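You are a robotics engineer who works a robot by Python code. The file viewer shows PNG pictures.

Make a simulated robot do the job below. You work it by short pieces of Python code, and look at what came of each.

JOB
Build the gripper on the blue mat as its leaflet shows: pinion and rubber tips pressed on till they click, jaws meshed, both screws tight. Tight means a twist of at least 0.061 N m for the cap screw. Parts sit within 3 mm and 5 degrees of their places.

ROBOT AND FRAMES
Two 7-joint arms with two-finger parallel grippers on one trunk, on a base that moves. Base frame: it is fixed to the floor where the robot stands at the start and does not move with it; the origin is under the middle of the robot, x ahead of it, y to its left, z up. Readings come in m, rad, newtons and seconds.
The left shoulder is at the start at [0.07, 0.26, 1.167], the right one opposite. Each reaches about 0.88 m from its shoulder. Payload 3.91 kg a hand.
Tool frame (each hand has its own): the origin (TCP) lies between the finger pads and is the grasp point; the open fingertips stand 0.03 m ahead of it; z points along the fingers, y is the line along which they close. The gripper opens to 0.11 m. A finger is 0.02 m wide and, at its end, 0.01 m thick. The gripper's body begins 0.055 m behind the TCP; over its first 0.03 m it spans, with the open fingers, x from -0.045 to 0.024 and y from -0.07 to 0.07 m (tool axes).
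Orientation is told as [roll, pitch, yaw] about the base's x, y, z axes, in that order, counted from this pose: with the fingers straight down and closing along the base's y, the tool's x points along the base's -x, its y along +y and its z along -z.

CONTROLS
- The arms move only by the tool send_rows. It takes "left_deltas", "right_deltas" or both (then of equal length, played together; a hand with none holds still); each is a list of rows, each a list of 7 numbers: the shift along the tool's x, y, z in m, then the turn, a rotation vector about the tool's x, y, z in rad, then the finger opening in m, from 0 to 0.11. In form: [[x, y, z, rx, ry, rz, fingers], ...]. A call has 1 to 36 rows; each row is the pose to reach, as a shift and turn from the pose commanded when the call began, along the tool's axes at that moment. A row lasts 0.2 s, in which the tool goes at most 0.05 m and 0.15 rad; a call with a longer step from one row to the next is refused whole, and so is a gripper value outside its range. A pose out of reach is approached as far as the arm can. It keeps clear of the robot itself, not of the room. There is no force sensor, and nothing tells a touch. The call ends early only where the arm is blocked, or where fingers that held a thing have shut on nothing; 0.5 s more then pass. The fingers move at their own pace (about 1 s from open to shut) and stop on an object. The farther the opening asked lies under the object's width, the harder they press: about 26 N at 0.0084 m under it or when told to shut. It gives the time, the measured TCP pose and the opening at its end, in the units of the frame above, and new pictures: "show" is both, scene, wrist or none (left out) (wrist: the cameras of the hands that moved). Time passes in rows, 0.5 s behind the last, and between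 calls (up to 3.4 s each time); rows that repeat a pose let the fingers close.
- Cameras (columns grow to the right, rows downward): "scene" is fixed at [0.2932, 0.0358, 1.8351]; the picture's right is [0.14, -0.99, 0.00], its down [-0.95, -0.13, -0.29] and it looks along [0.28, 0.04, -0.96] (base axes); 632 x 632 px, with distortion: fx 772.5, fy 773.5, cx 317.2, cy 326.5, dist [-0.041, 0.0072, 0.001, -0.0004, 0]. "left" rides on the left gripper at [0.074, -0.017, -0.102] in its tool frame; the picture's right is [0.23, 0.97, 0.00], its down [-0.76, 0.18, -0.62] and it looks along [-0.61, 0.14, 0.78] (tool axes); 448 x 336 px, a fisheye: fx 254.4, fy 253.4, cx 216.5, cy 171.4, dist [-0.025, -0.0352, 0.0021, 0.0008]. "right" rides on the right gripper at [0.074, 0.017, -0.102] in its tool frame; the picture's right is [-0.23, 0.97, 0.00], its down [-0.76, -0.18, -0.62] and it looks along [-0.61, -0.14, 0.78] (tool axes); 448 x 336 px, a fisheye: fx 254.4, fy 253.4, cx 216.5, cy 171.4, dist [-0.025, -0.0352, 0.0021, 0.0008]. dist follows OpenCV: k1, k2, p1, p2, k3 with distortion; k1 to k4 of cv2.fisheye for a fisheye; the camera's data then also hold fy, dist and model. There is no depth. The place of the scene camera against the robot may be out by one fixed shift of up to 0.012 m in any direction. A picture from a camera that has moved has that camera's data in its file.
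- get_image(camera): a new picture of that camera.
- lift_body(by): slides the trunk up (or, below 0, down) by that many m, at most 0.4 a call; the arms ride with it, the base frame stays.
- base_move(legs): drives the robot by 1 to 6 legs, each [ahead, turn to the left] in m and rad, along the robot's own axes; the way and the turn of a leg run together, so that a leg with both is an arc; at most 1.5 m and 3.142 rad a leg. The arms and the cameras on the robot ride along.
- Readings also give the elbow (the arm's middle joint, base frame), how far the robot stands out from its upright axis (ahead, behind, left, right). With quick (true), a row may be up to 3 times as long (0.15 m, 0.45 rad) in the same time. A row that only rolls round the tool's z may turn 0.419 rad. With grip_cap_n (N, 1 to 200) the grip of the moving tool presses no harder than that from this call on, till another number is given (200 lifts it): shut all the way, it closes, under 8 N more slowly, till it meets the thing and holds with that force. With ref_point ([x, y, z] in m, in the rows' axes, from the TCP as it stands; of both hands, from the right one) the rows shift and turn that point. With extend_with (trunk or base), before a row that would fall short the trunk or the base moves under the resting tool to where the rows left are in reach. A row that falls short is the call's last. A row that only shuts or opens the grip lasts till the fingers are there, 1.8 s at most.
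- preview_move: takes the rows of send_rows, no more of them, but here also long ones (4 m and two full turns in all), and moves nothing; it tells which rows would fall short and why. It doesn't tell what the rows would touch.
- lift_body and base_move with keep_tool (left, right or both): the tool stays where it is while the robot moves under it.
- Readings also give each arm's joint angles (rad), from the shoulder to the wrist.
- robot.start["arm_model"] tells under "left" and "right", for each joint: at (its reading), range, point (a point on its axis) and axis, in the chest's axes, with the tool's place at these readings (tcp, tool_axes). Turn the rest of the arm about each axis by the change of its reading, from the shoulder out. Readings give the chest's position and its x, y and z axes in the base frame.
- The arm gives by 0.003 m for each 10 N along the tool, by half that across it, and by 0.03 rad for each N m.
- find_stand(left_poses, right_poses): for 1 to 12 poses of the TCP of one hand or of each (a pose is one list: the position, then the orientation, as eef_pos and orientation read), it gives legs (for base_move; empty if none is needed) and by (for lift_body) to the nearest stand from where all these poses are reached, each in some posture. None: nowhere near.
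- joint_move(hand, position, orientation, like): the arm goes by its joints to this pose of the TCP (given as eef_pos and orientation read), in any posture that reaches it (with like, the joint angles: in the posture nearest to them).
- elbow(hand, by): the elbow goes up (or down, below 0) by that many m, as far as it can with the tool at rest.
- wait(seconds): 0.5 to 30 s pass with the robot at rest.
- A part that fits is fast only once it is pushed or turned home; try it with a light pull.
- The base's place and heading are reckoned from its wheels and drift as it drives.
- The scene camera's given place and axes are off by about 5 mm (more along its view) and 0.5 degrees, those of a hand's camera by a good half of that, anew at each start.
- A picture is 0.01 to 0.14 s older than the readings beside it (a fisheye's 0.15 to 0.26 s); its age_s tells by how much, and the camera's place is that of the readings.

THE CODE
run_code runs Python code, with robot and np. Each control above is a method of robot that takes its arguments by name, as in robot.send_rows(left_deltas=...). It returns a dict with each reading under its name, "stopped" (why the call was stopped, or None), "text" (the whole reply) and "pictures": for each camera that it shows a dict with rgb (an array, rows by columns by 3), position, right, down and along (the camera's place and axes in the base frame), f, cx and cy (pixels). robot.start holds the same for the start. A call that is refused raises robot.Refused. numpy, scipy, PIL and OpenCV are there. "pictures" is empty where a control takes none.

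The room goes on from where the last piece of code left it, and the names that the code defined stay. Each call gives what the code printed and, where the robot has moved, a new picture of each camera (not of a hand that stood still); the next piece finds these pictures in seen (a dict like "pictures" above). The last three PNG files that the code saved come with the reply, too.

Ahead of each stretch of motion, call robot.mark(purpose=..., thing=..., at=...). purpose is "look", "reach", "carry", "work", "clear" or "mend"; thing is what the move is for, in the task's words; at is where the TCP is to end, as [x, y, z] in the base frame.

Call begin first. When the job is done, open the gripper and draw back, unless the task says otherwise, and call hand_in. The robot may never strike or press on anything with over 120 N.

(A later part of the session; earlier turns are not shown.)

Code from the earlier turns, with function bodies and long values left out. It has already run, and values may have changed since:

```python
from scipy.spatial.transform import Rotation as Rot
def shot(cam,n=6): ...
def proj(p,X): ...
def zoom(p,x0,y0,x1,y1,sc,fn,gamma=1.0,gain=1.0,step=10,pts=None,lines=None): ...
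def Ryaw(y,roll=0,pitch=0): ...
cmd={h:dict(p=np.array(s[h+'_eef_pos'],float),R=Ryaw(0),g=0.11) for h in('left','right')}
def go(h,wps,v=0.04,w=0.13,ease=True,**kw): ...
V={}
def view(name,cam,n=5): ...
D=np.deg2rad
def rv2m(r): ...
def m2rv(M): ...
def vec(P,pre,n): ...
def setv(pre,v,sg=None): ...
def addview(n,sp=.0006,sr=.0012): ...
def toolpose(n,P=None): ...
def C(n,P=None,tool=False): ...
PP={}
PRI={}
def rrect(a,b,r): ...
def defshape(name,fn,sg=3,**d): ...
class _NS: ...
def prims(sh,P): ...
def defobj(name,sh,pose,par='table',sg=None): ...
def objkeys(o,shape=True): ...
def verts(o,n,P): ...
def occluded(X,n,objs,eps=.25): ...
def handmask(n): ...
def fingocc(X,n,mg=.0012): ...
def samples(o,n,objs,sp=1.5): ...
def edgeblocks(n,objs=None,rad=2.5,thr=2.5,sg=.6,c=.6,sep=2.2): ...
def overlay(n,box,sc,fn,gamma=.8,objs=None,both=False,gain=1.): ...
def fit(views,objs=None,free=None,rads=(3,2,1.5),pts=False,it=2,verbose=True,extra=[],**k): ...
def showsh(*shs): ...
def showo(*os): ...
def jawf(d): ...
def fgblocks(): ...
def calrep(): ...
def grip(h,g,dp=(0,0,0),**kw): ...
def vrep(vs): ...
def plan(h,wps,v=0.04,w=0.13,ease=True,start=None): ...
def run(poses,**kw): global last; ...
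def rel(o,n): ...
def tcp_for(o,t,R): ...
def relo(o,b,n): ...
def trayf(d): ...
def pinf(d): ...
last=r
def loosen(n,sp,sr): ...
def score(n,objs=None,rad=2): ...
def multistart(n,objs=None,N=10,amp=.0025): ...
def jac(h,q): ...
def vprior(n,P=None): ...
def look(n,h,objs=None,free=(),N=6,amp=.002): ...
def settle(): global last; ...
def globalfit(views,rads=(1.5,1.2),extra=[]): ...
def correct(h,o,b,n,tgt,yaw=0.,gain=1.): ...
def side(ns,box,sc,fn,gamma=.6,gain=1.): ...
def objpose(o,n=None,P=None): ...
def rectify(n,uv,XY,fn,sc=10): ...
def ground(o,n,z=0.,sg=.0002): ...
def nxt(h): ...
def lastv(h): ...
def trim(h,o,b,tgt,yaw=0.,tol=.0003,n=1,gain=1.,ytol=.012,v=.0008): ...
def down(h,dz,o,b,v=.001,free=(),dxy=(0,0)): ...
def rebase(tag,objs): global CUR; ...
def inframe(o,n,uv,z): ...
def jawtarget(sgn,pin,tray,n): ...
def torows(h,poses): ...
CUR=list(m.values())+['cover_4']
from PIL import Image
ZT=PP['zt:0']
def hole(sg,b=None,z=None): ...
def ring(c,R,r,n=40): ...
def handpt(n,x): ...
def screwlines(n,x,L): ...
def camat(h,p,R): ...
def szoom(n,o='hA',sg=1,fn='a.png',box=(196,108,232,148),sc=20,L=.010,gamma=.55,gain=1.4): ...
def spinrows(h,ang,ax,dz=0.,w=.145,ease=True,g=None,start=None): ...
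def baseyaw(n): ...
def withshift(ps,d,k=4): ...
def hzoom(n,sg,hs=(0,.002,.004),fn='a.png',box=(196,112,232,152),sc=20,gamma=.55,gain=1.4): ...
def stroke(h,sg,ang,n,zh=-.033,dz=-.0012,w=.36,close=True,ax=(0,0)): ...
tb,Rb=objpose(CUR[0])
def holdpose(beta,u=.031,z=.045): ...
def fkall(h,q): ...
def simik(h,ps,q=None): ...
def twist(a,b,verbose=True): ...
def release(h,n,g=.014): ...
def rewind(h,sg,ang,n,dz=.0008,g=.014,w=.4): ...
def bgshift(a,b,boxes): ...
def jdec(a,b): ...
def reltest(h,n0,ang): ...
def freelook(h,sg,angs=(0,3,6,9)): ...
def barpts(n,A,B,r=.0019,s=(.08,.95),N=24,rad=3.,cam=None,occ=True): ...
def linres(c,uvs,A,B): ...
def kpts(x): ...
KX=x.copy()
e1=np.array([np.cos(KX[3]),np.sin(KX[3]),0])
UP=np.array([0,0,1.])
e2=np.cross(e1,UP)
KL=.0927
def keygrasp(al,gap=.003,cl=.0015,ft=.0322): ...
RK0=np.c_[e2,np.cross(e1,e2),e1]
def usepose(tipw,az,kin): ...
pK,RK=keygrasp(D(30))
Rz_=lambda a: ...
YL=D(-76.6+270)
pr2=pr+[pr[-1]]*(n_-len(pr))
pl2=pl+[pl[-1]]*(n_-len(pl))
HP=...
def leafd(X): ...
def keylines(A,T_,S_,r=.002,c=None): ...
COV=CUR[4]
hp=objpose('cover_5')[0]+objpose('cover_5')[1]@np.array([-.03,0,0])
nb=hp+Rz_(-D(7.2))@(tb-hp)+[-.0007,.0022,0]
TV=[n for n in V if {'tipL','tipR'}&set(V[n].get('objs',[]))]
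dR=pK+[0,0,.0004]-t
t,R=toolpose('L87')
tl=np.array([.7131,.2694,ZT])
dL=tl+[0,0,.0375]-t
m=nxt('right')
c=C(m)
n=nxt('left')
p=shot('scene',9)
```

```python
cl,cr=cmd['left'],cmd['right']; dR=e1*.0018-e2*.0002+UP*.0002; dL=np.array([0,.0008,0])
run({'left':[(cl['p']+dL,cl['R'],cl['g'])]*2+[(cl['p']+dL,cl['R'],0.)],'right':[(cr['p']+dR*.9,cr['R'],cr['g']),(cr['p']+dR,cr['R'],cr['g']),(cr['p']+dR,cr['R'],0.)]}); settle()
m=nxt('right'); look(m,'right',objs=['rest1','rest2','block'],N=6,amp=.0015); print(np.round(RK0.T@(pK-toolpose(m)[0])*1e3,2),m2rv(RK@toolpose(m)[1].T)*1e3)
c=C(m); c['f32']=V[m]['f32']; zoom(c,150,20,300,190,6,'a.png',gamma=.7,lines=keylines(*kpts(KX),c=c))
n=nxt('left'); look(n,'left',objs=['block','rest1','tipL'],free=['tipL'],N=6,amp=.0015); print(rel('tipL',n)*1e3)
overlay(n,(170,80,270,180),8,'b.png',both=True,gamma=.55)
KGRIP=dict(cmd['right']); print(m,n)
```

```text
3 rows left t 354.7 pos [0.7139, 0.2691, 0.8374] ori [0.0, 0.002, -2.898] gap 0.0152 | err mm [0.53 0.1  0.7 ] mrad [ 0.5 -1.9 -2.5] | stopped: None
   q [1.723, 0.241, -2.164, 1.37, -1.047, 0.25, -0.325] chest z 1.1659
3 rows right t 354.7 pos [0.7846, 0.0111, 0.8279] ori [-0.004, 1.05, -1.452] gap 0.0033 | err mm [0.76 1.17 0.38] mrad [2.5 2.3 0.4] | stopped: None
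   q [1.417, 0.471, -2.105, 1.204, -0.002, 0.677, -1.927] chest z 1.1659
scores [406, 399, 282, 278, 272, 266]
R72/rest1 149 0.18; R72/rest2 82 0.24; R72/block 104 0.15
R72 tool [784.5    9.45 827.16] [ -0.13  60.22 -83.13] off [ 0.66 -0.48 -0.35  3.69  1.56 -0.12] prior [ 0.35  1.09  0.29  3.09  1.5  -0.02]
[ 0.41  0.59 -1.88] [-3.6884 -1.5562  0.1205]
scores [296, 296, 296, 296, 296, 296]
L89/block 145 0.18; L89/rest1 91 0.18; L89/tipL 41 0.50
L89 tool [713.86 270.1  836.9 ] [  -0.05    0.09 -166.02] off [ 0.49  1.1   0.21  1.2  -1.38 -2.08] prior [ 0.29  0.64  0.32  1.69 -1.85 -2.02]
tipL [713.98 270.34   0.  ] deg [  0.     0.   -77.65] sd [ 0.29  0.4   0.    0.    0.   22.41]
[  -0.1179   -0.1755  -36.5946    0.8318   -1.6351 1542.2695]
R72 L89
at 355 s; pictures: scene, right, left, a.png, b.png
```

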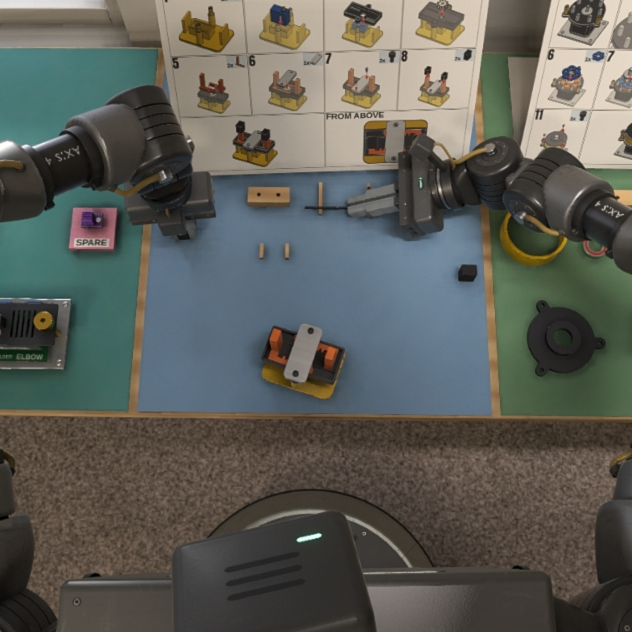

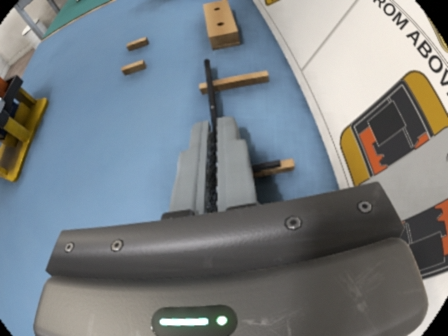

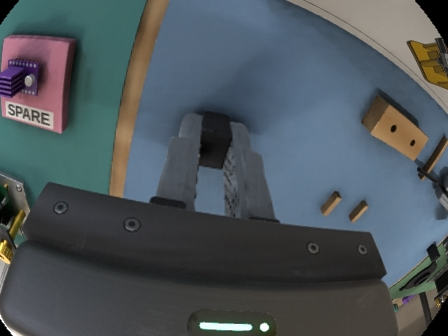

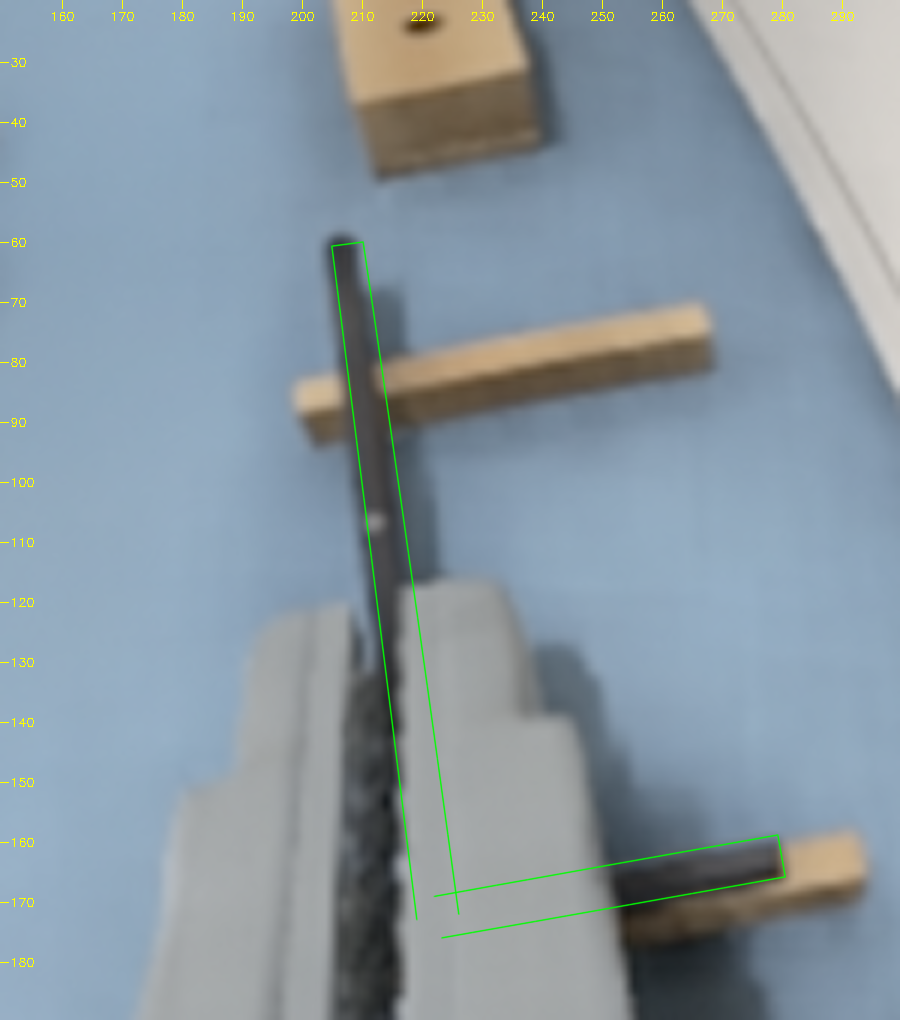

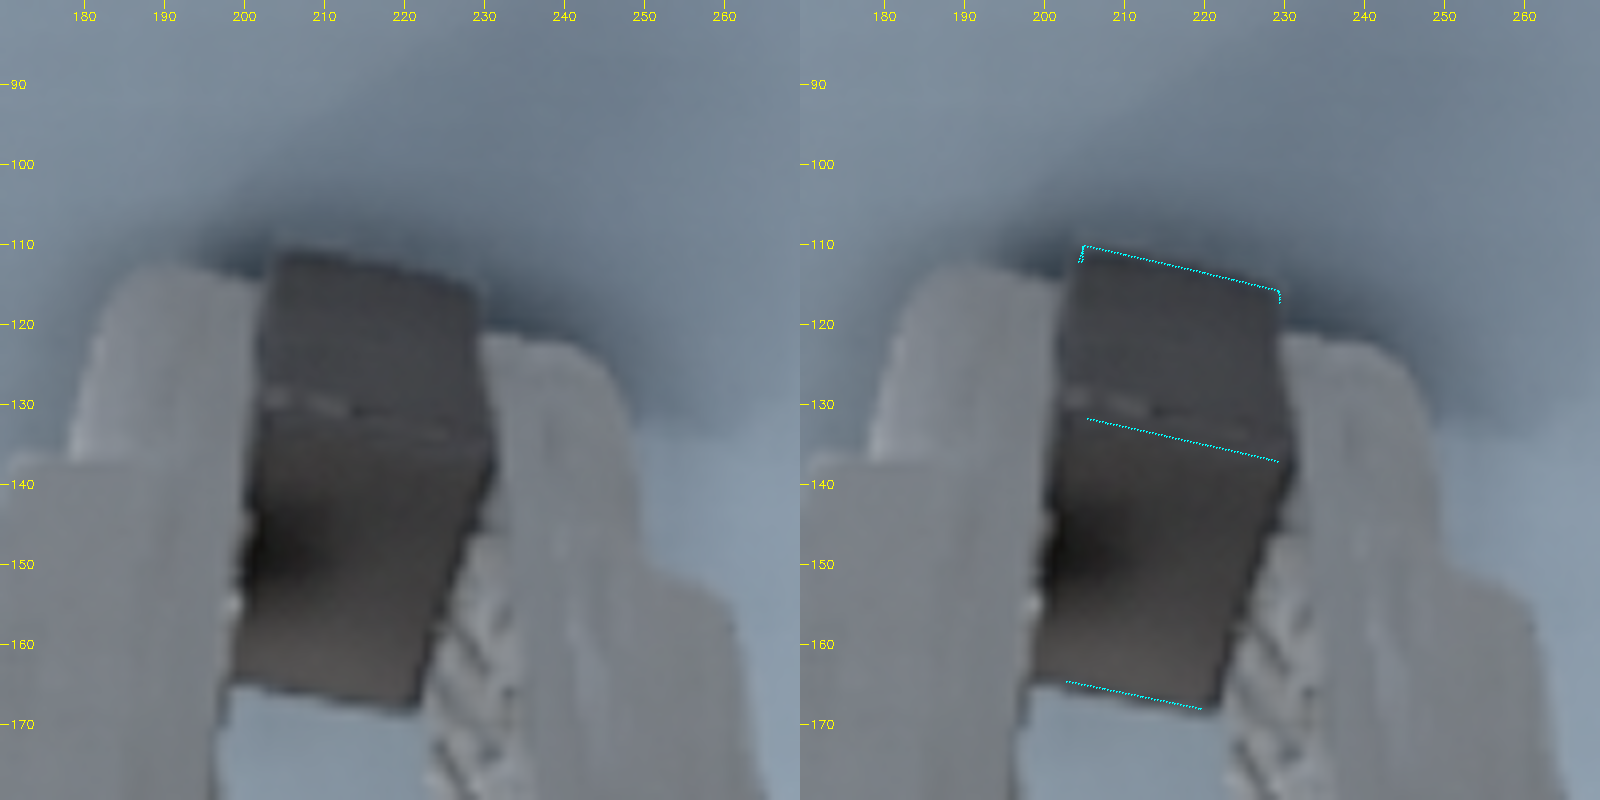

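```python
t,R=toolpose('R72'); kin=(R.T@(np.r_[KX[:2],ZT+.0092]-e2*.00045-t),R.T@RK0); print(kin[0]*1e3,np.round(kin[1],3)); KT72=(t.copy(),R.copy())
defobj('tA','tip',[-.0001,0,-.0366,0,0,np.pi/2],'left',[.0005,.0002,.0003,.01,.01,.003])
for x_,y_,z_,yw in[(.62,.27,.92,185),(.62,.27,.92,175),(.60,.27,.92,185),(.58,.27,.93,185),(.60,.26,.95,180),(.64,.26,.95,180)]:
    c=camat('left',(x_,y_,z_),Ryaw(D(yw))); print(x_,y_,z_,yw,np.round(proj(c,[hole(1),hole(1)+[0,0,.03],hole(-1),hole(-1)+[0,0,.03]])).ravel(),np.round(np.linalg.norm(c['position']-hole(1)),3))
AZ=D(12); pU,RU=usepose(hole(1)+[0,0,.004+.007],AZ,kin); print(pU)
from scipy.spatial.transform import Slerp
sl=Slerp([0,1],Rot.from_matrix([RK,RU])); cr=cmd['right']
pr=plan('right',[(cr['p']+[0,0,.03],None,None),(cr['p']+[-.03,.005,.085],sl(.12).as_matrix(),None),((0.68,0.05,0.99),sl(.55).as_matrix(),None),(pU+[.008,0,.035],sl(.95).as_matrix(),None),(pU+[0,0,.018],RU,None),(pU,None,None)],v=.03,w=.13)
print(len(pr))
for (p,R,g),(q,P_,e) in list(zip(pr,simik('right',pr)))[::2]:
    tp=p+R@(kin[0]+kin[1][:,2]*KL); print(np.round(tp,3),'leaf',round(leafd(np.vstack([p+HP@R.T,tp])).min(),3),np.round(q,2),'el',np.round(P_[3],2),round(e,4))
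r=robot.preview_move(right_deltas=torows('right',pr)); print(r['text'][:600])
```

```text
[-14.4929  -0.0207  10.2177] [[ 0.001 -0.868  0.497]
 [ 1.     0.001 -0.   ]
 [-0.     0.497  0.868]]
0.62 0.27 0.92 185 [374. 210. 384. 231. 338. 241. 345. 261.] 0.299
0.62 0.27 0.92 175 [396. 188. 408. 208. 364. 224. 373. 244.] 0.291
0.6 0.27 0.92 185 [385. 198. 396. 218. 348. 231. 356. 251.] 0.292
0.58 0.27 0.93 185 [392. 178. 404. 198. 355. 213. 364. 234.] 0.291
0.6 0.26 0.95 180 [378. 167. 390. 185. 346. 203. 355. 222.] 0.298
0.64 0.26 0.95 180 [361. 193. 370. 211. 330. 224. 337. 243.] 0.314
[0.5907 0.0711 0.9683]
21
[0.772 0.104 0.82 ] leaf 0.029 [ 1.44  0.48 -2.11  1.23 -0.01  0.67 -1.92] el [ 0.62 -0.34  1.11] 0.0
[0.763 0.105 0.859] leaf 0.067 [ 1.58  0.53 -2.11  1.43 -0.13  0.53 -1.79] el [ 0.62 -0.35  1.15] 0.0
[0.746 0.107 0.883] leaf 0.115 [ 1.72  0.53 -2.09  1.61 -0.31  0.37 -1.53] el [ 0.62 -0.35  1.2 ] 0.0
[0.731 0.108 0.891] leaf 0.133 [ 1.83  0.46 -2.07  1.69 -0.5   0.31 -1.24] el [ 0.62 -0.33  1.24] 0.0
[0.712 0.107 0.899] leaf 0.153 [ 1.92  0.37 -2.05  1.71 -0.67  0.35 -0.95] el [ 0.62 -0.29  1.28] 0.0
[0.691 0.103 0.91 ] leaf 0.178 [ 1.99  0.26 -2.02  1.68 -0.82  0.47 -0.71] el [ 0.61 -0.25  1.3 ] 0.0
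[0.661 0.093 0.906] leaf 0.202 [ 2.01  0.16 -2.01  1.63 -0.94  0.59 -0.51] el [ 0.61 -0.22  1.31] 0.0
[0.629 0.084 0.905] leaf 0.207 [ 2.01  0.05 -2.01  1.55 -1.06  0.75 -0.36] el [ 0.6  -0.18  1.32] 0.0
[0.594 0.075 0.907] leaf 0.212 [ 2.01 -0.05 -2.02  1.46 -1.17  0.91 -0.24] el [ 0.59 -0.14  1.31] 0.0
[0.573 0.067 0.88 ] leaf 0.2 [ 1.94 -0.1  -2.05  1.41 -1.21  0.96 -0.17] el [ 0.6  -0.12  1.29] 0.0
[0.573 0.067 0.874] leaf 0.197 [ 1.93 -0.1  -2.06  1.41 -1.2   0.95 -0.17] el [ 0.6  -0.12  1.28] 0.0
every row is in reach
at 355 s; pictures: scene
```

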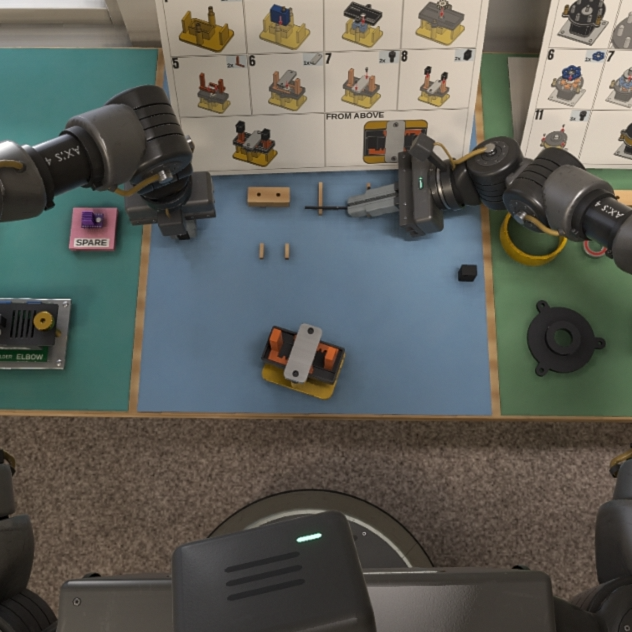

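```python
cl=cmd['left']; pl=plan('left',[(cl['p']+[0,0,.03],None,None),((0.66,0.275,0.93),Ryaw(D(186)),None),((0.60,0.27,0.955),Ryaw(D(178)),None)],v=.02)
n_=max(len(pr),len(pl)); pr2=pr+[pr[-1]]*(n_-len(pr)); pl2=pl+[pl[-1]]*(n_-len(pl))
print('apart',np.round([np.linalg.norm((a[0]+HP@a[1].T)[:,None]-(b[0]+HP@b[1].T)[None],axis=2).min() for a,b in zip(pr2,pl2)],2))
r=robot.preview_move(left_deltas=torows('left',pl2),right_deltas=torows('right',pr2)); print(r['text'][:600])
def keyw(n):
    t,R=toolpose(n); A=t+R@kin[0]; return A,A+R@kin[1][:,2]*KL,A+R@kin[1][:,0]*.033
def kzoom(v,n,sg,fn,hw=22,sc=16,gamma=.55,gain=1.3):
    c=C(v); c['f32']=V[v]['f32']; Rc=objpose(COV)[1]; A,T_,S_=keyw(n); uv=proj(c,hole(sg)+[0,0,.006])[0]; box=(uv[0]-hw,uv[1]-hw,uv[0]+hw,uv[1]+hw)
    ls=[keylines(A,T_,S_,.0017,c)[0],ring(T_,np.eye(3),.0017),(ring(hole(sg)+[0,0,.004],Rc,.0035),(255,0,255)),(ring(hole(sg)+[0,0,.004],Rc,.002),(0,255,255))]
    zoom(c,*box,sc,fn,gamma=gamma,gain=gain,step=5); a=np.array(Image.open(fn))
    zoom(c,*box,sc,fn,gamma=gamma,gain=gain,step=5,lines=ls); Image.fromarray(np.hstack([a,np.array(Image.open(fn))])).save(fn)
def klook(sg,N=6,left=True):
    m=nxt('right'); look(m,'right',N=N,amp=.0015); A,T_,S_=keyw(m); e=T_-hole(sg)-[0,0,.004]
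    print('key tip - head top',np.round(e*1e3,2),'tilt',np.round((T_-A)[:2]/KL*1e3,1),baseyaw(m)); kzoom(m,m,sg,'a.png')
    if left:
        n=nxt('left'); look(n,'left',N=N,amp=.0015); kzoom(n,m,sg,'b.png',hw=16,sc=22)
    return m,e
if 'every row' in r['text']:
    robot.mark(purpose='carry',thing='hex key',at=[float(x) for x in pU-[0,0,.009]])
    run({'left':pl2,'right':pr2}); settle(); m,e=klook(1,10)
    overlay(m,(110,0,310,130),4,'c.png',both=True,gamma=.7)
```

```text
apart [0.2  0.2  0.2  0.19 0.19 0.19 0.19 0.17 0.16 0.15 0.14 0.13 0.12 0.11 0.1  0.09 0.08 0.07 0.07 0.07 0.07]
every row is in reach
21 rows left t 359.8 pos [0.6009, 0.2711, 0.955] ori [0.001, -0.002, 3.104] gap 0.0153 | err mm [0.9 1.1 0. ] mrad [-0.9  2.  -2.7] | stopped: None
   q [2.002, 0.445, -2.044, 1.986, -1.162, 0.248, -0.258] chest z 1.1675
21 rows right t 359.8 pos [0.5905, 0.0721, 0.9692] ori [0.0, -0.52, -2.93] gap 0.0033 | err mm [-0.21  1.    0.86] mrad [0.1 0.3 3.2] | stopped: None
   q [1.932, -0.101, -2.059, 1.412, -1.19, 0.949, -0.162] chest z 1.1675
scores [731, 729, 728, 727, 726, 726, 726, 724, 433, 421]
R73/base_6 174 0.40; R73/tray_6 288 0.33; R73/jawP_6 127 0.35; R73/jawQ_6 142 0.49; R73/cover_6 91 0.51
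R73 tool [592.34  72.21 967.94] [   0.03  -29.75 -167.95] off [ 1.63  1.11 -0.4  -0.2  -0.65  2.31] prior [ 0.06  0.96  0.2   0.16 -0.96  2.26]
key tip - head top [1.7  1.05 6.59] tilt [ 0.7 -0.2] (array([-1.58, -0.15,  0.59]), np.float64(-0.0))
scores [550, 550, 550, 550, 550, 550, 550, 550, 549, 545]
L90/base_6 125 0.26; L90/tray_6 137 0.23; L90/jawP_6 104 0.33; L90/jawQ_6 67 0.32; L90/cover_6 101 0.25
L90 tool [599.84 271.54 955.49] [ -0.02  -0.18 178.04] off [-0.16  1.54  0.49  0.53  3.16  0.78] prior [ 0.41  1.56  0.15  0.41  2.8  -0.4 ]
at 360 s; pictures: scene, right, left, a.png, b.png, c.png
```

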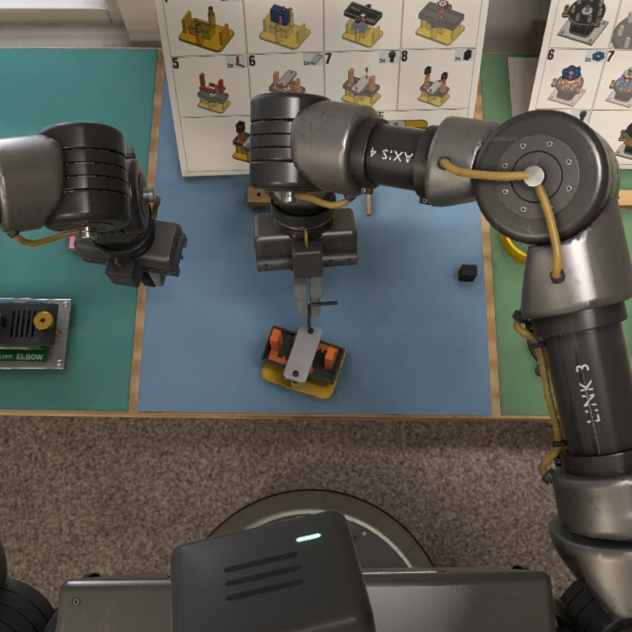

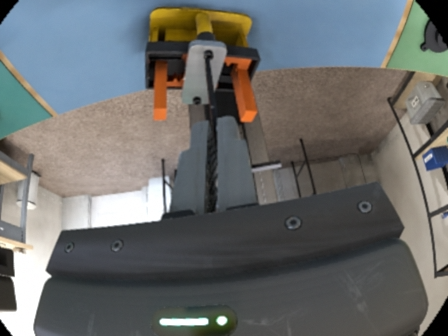

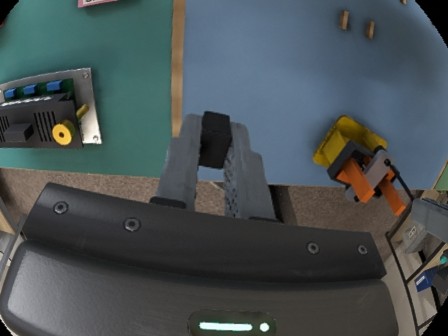

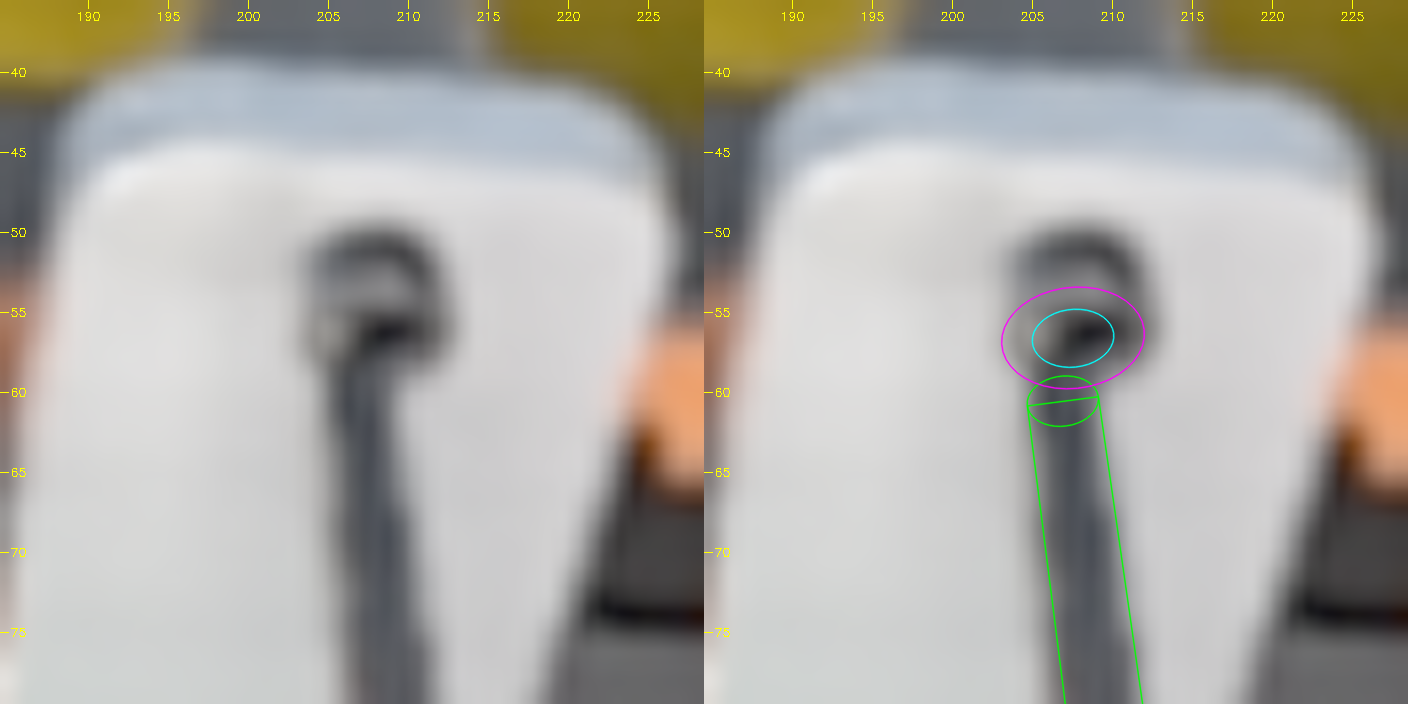

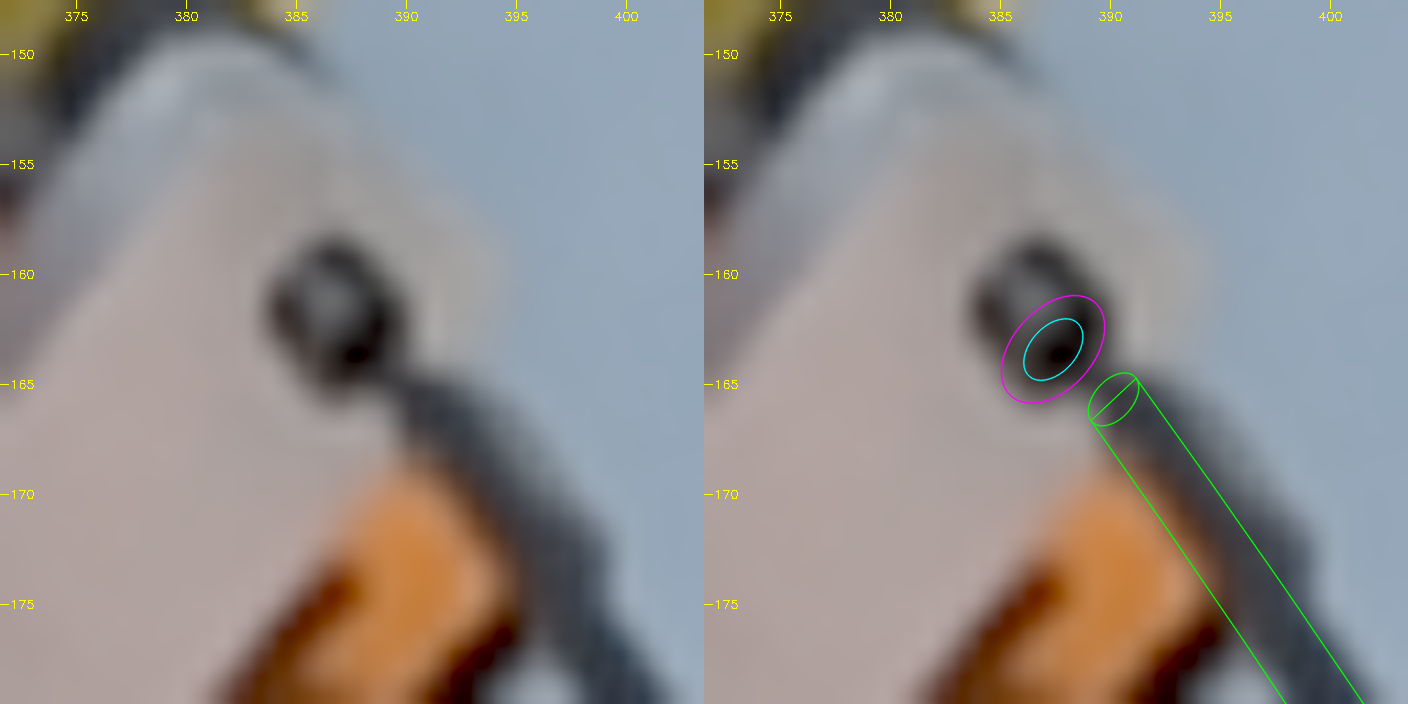

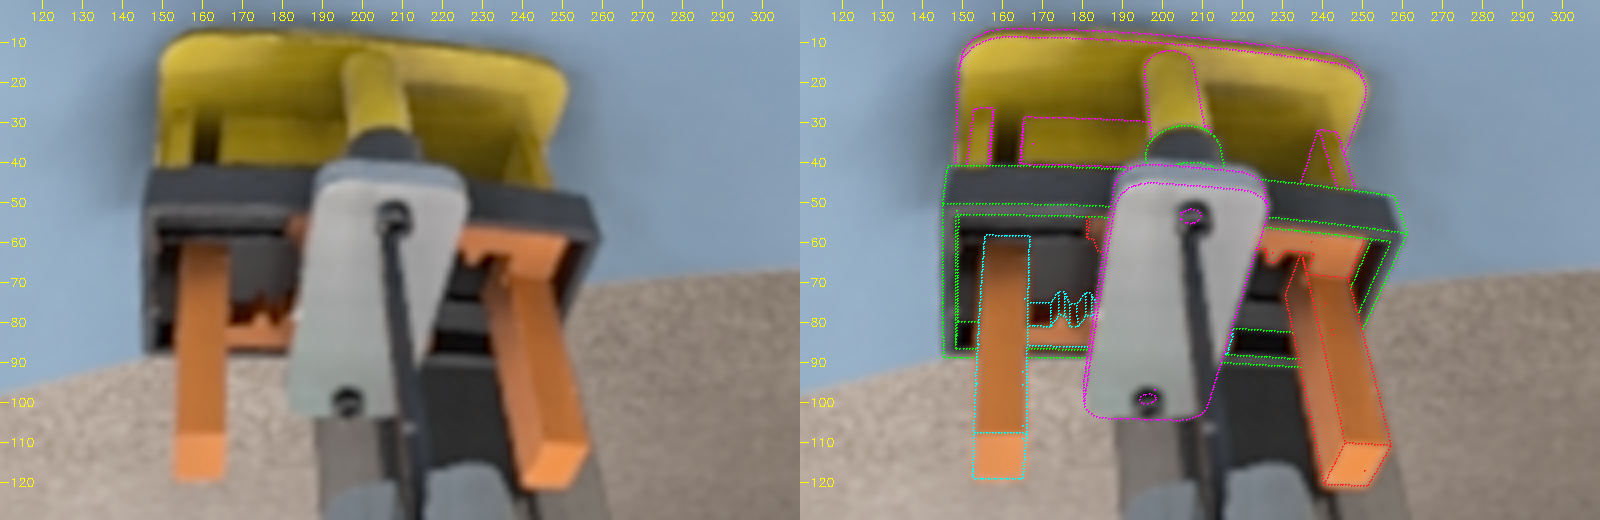

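```python
go('right',[(cmd['right']['p']+[-.002,-.0013,-.005],None,None)],v=.0012,ease=False); settle(); m,e=klook(1,4)
```

```text
5 rows right t 361.7 pos [0.5892, 0.0697, 0.9623] ori [0.001, -0.521, -2.93] gap 0.0033 | err mm [ 0.49 -0.1  -1.04] mrad [-1.   1.1  3.7] | stopped: None
   q [1.918, -0.094, -2.056, 1.424, -1.187, 0.932, -0.154] chest z 1.1675
scores [738, 735, 733, 732]
R74/base_6 172 0.38; R74/tray_6 257 0.30; R74/jawP_6 134 0.33; R74/jawQ_6 143 0.37; R74/cover_6 90 0.52
R74 tool [590.85  70.07 962.15] [   0.04  -29.76 -167.98] off [ 2.15  0.27 -1.19 -0.34 -0.49  1.69] prior [ 0.32  0.2  -0.78  0.27 -0.67  0.9 ]
key tip - head top [ 0.2  -1.09  0.8 ] tilt [ 0.5 -0.3] (array([-1.82, -0.07,  0.41]), np.float64(-0.05))
scores [560, 560, 560, 559]
L91/base_6 124 0.27; L91/tray_6 138 0.23; L91/jawP_6 106 0.33; L91/jawQ_6 66 0.27; L91/cover_6 100 0.25
L91 tool [599.86 271.42 955.4 ] [ -0.04  -0.2  178.05] off [-0.14  1.42  0.4   0.79  3.42  0.81] prior [ 0.38  1.53  0.15  0.41  2.78 -0.4 ]
at 362 s; pictures: scene, right, a.png, b.png
```

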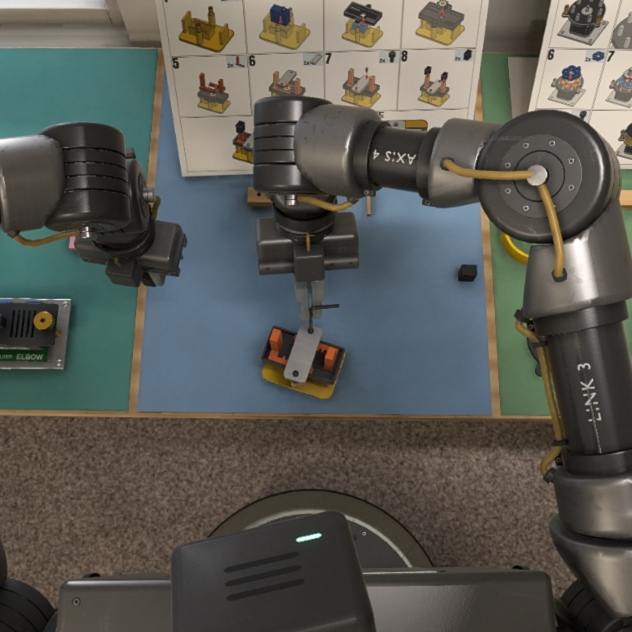

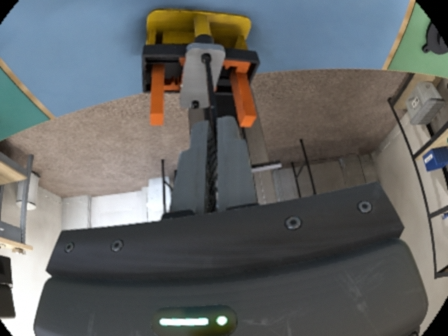

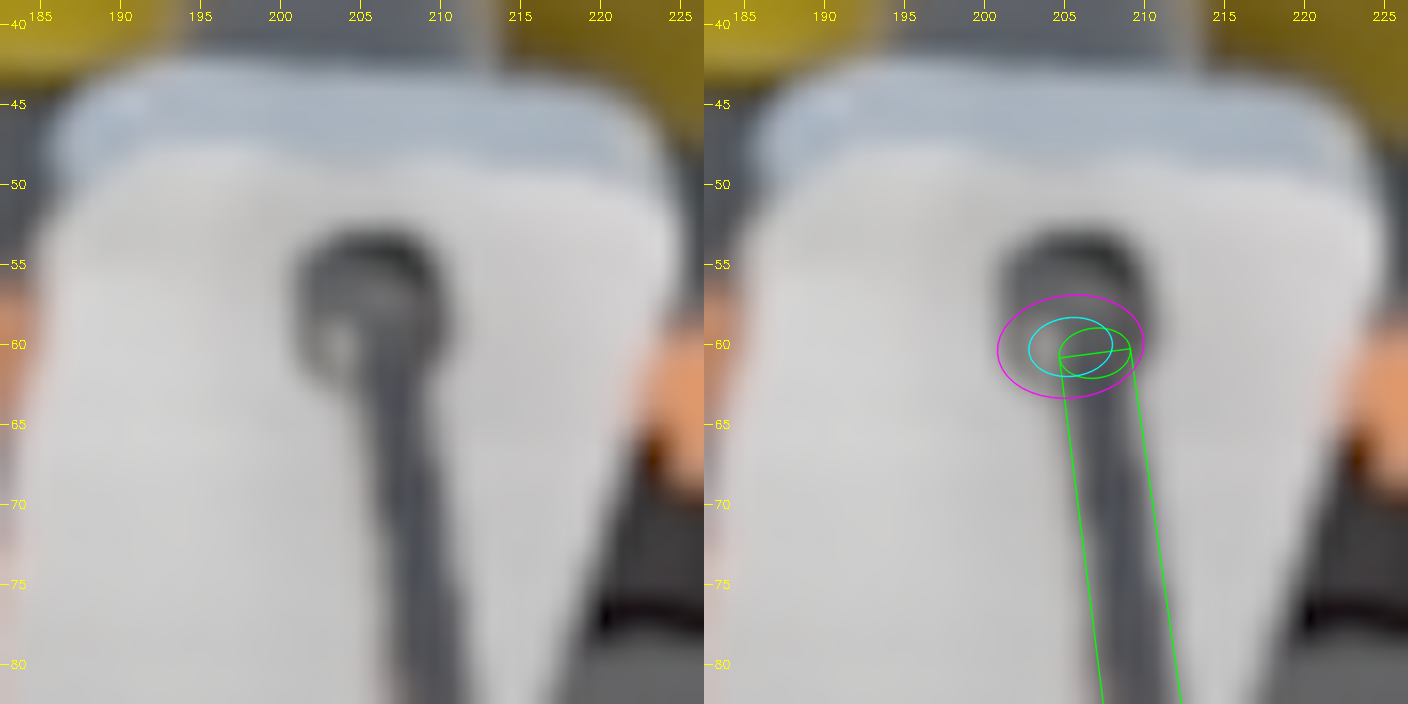

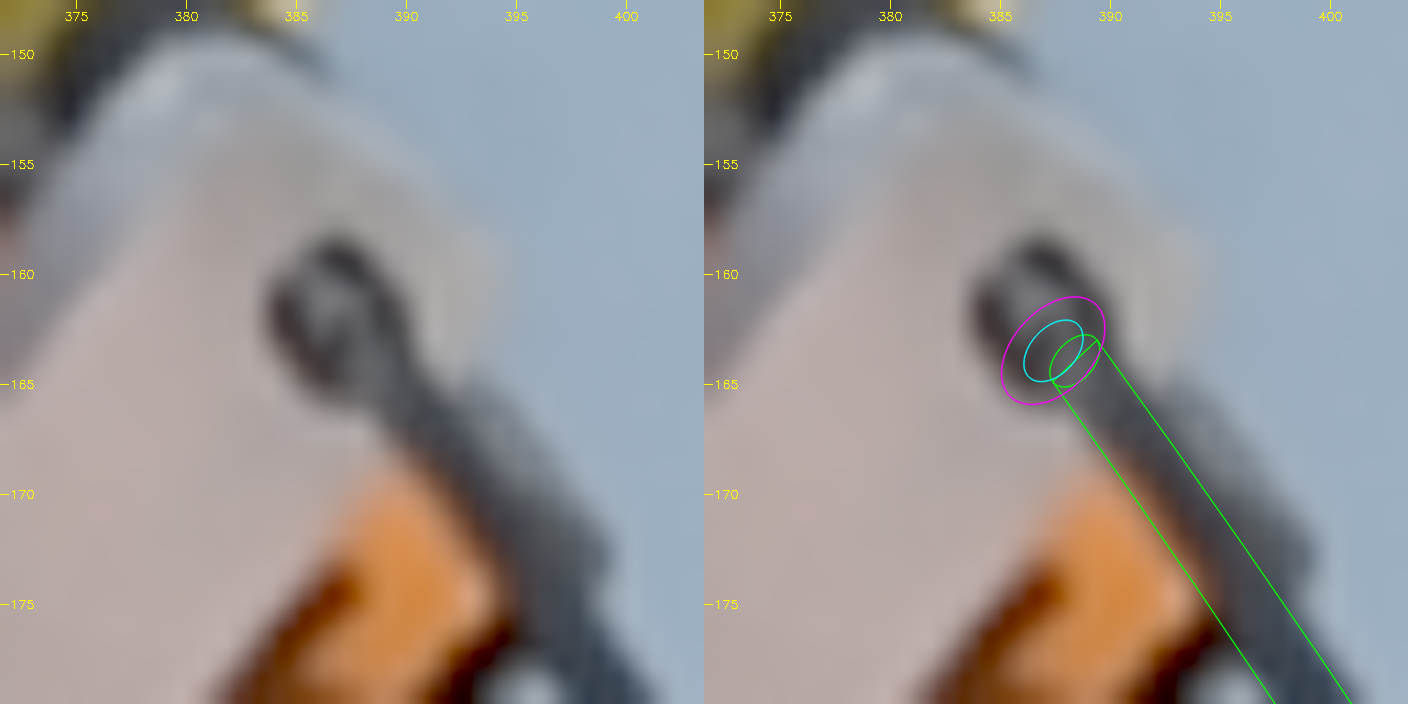

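```python
go('right',[(cmd['right']['p']+[-.0002,.0009,0],None,None)],v=.0004,ease=False); settle(); m,e=klook(1,4)
```

```text
3 rows right t 363.1 pos [0.589, 0.0712, 0.963] ori [-0.002, -0.518, -2.931] gap 0.0033 | err mm [ 0.49  0.5  -0.34] mrad [ 2.2 -1.3  1.3] | stopped: None
   q [1.92, -0.098, -2.054, 1.421, -1.187, 0.932, -0.152] chest z 1.1675
scores [748, 743, 742, 648]
R75/base_6 170 0.43; R75/tray_6 293 0.29; R75/jawP_6 131 0.42; R75/jawQ_6 141 0.34; R75/cover_6 94 0.56
R75 tool [590.06  71.91 963.02] [   0.06  -29.65 -167.95] off [ 1.55  1.21 -0.32 -0.27 -2.4   2.52] prior [ 0.26  1.3  -0.14  0.66 -2.    1.64]
key tip - head top [-0.41  0.74  1.63] tilt [ 2.4 -0.3] (array([-1.29,  0.09,  0.19]), np.float64(-0.05))
scores [561, 561, 561, 561]
L92/base_6 123 0.27; L92/tray_6 135 0.19; L92/jawP_6 105 0.35; L92/jawQ_6 65 0.25; L92/cover_6 99 0.24
L92 tool [599.81 271.36 955.22] [ -0.01  -0.19 178.04] off [-0.19  1.36  0.22  0.35  3.23  0.72] prior [ 0.41  1.53  0.15  0.42  2.81 -0.4 ]
at 364 s; pictures: scene, a.png, b.png
```

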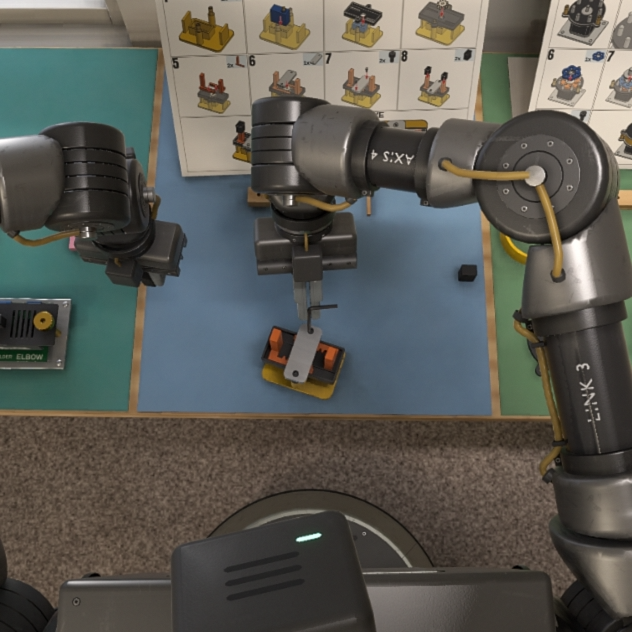

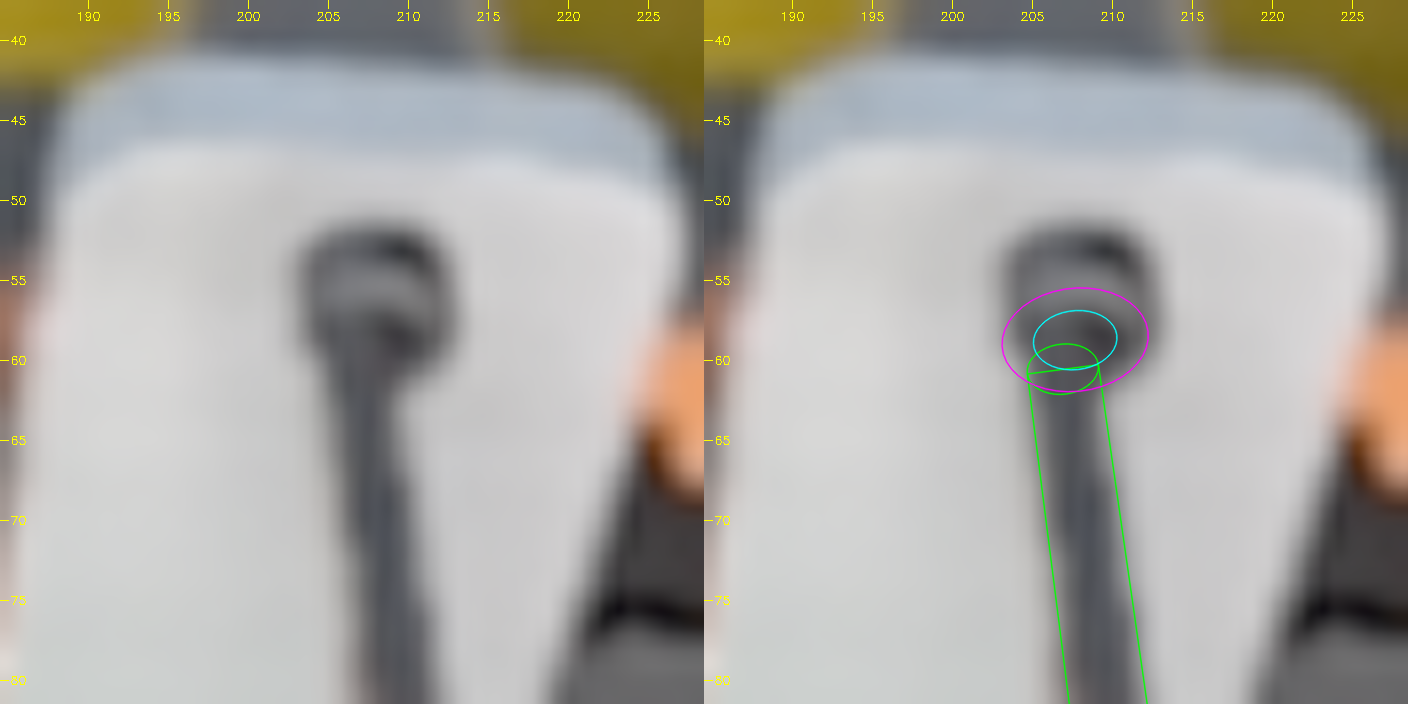

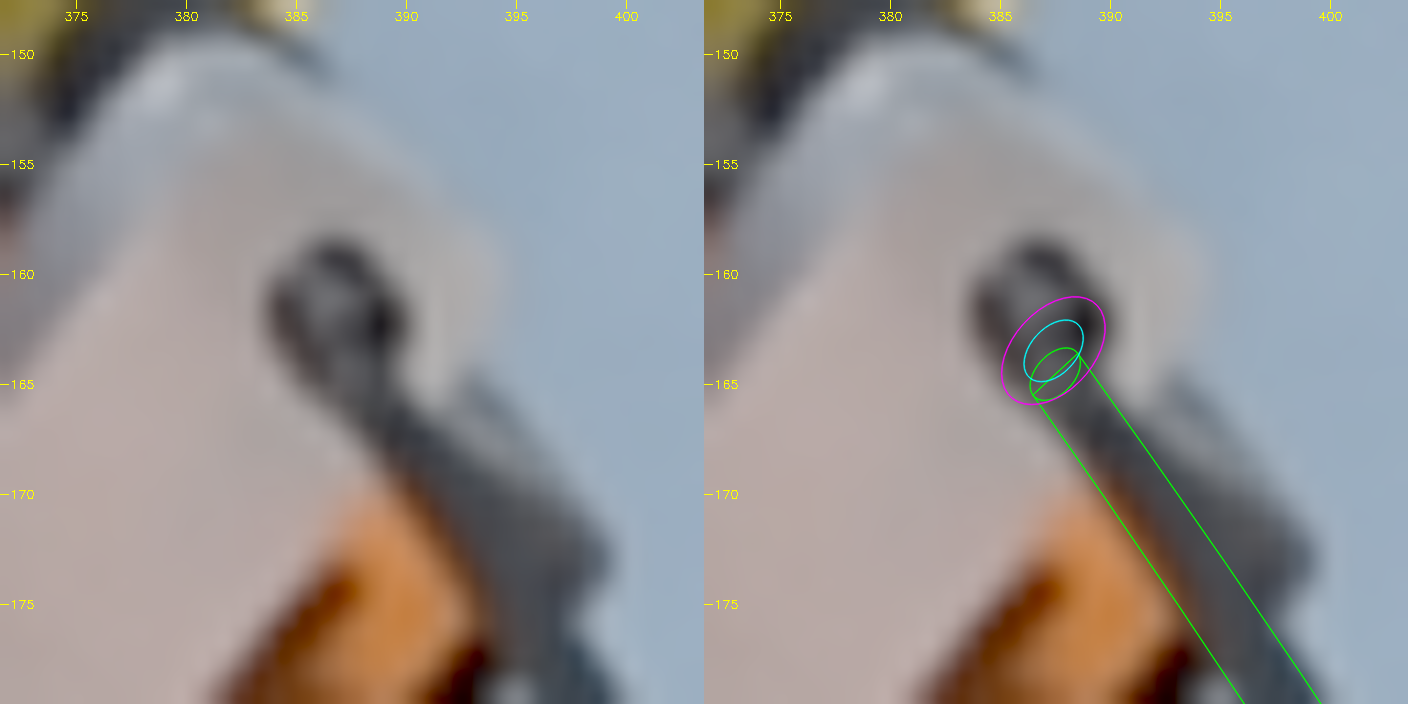

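```python
p0=cmd['right']['p']+[.0003,-.001,0]
go('right',[(p0+[0,0,.0006],None,None),(p0+[0,0,-.0012],None,None)],v=.0006,ease=False); settle(); m,e=klook(1,4)
```

```text
6 rows right t 365.0 pos [0.5893, 0.0711, 0.9616] ori [-0.002, -0.518, -2.931] gap 0.0033 | err mm [ 0.49  1.4  -0.54] mrad [ 2.2 -1.3  1.3] | stopped: None
   q [1.918, -0.096, -2.058, 1.421, -1.187, 0.932, -0.157] chest z 1.1675
scores [779, 778, 776, 769]
R76/base_6 172 0.36; R76/tray_6 261 0.27; R76/jawP_6 134 0.25; R76/jawQ_6 144 0.32; R76/cover_6 90 0.51
R76 tool [590.9   70.35 961.83] [   0.02  -29.65 -167.94] off [ 2.09  0.65 -0.31  0.22 -2.24  2.4 ] prior [ 0.54  1.27  0.08  0.32 -1.53  0.67]
key tip - head top [ 0.41 -0.77  0.45] tilt [2.2 0.2] (array([-1.55,  0.62,  0.39]), np.float64(-0.1))
scores [559, 559, 557, 351]
L93/base_6 125 0.31; L93/tray_6 139 0.20; L93/jawP_6 107 0.31; L93/jawQ_6 65 0.24; L93/cover_6 98 0.27
L93 tool [599.86 271.3  955.35] [ -0.04  -0.21 178.05] off [-0.14  1.3   0.35  0.76  3.65  0.84] prior [ 0.41  1.53  0.15  0.43  2.79 -0.4 ]
at 366 s; pictures: scene, a.png, b.png
```

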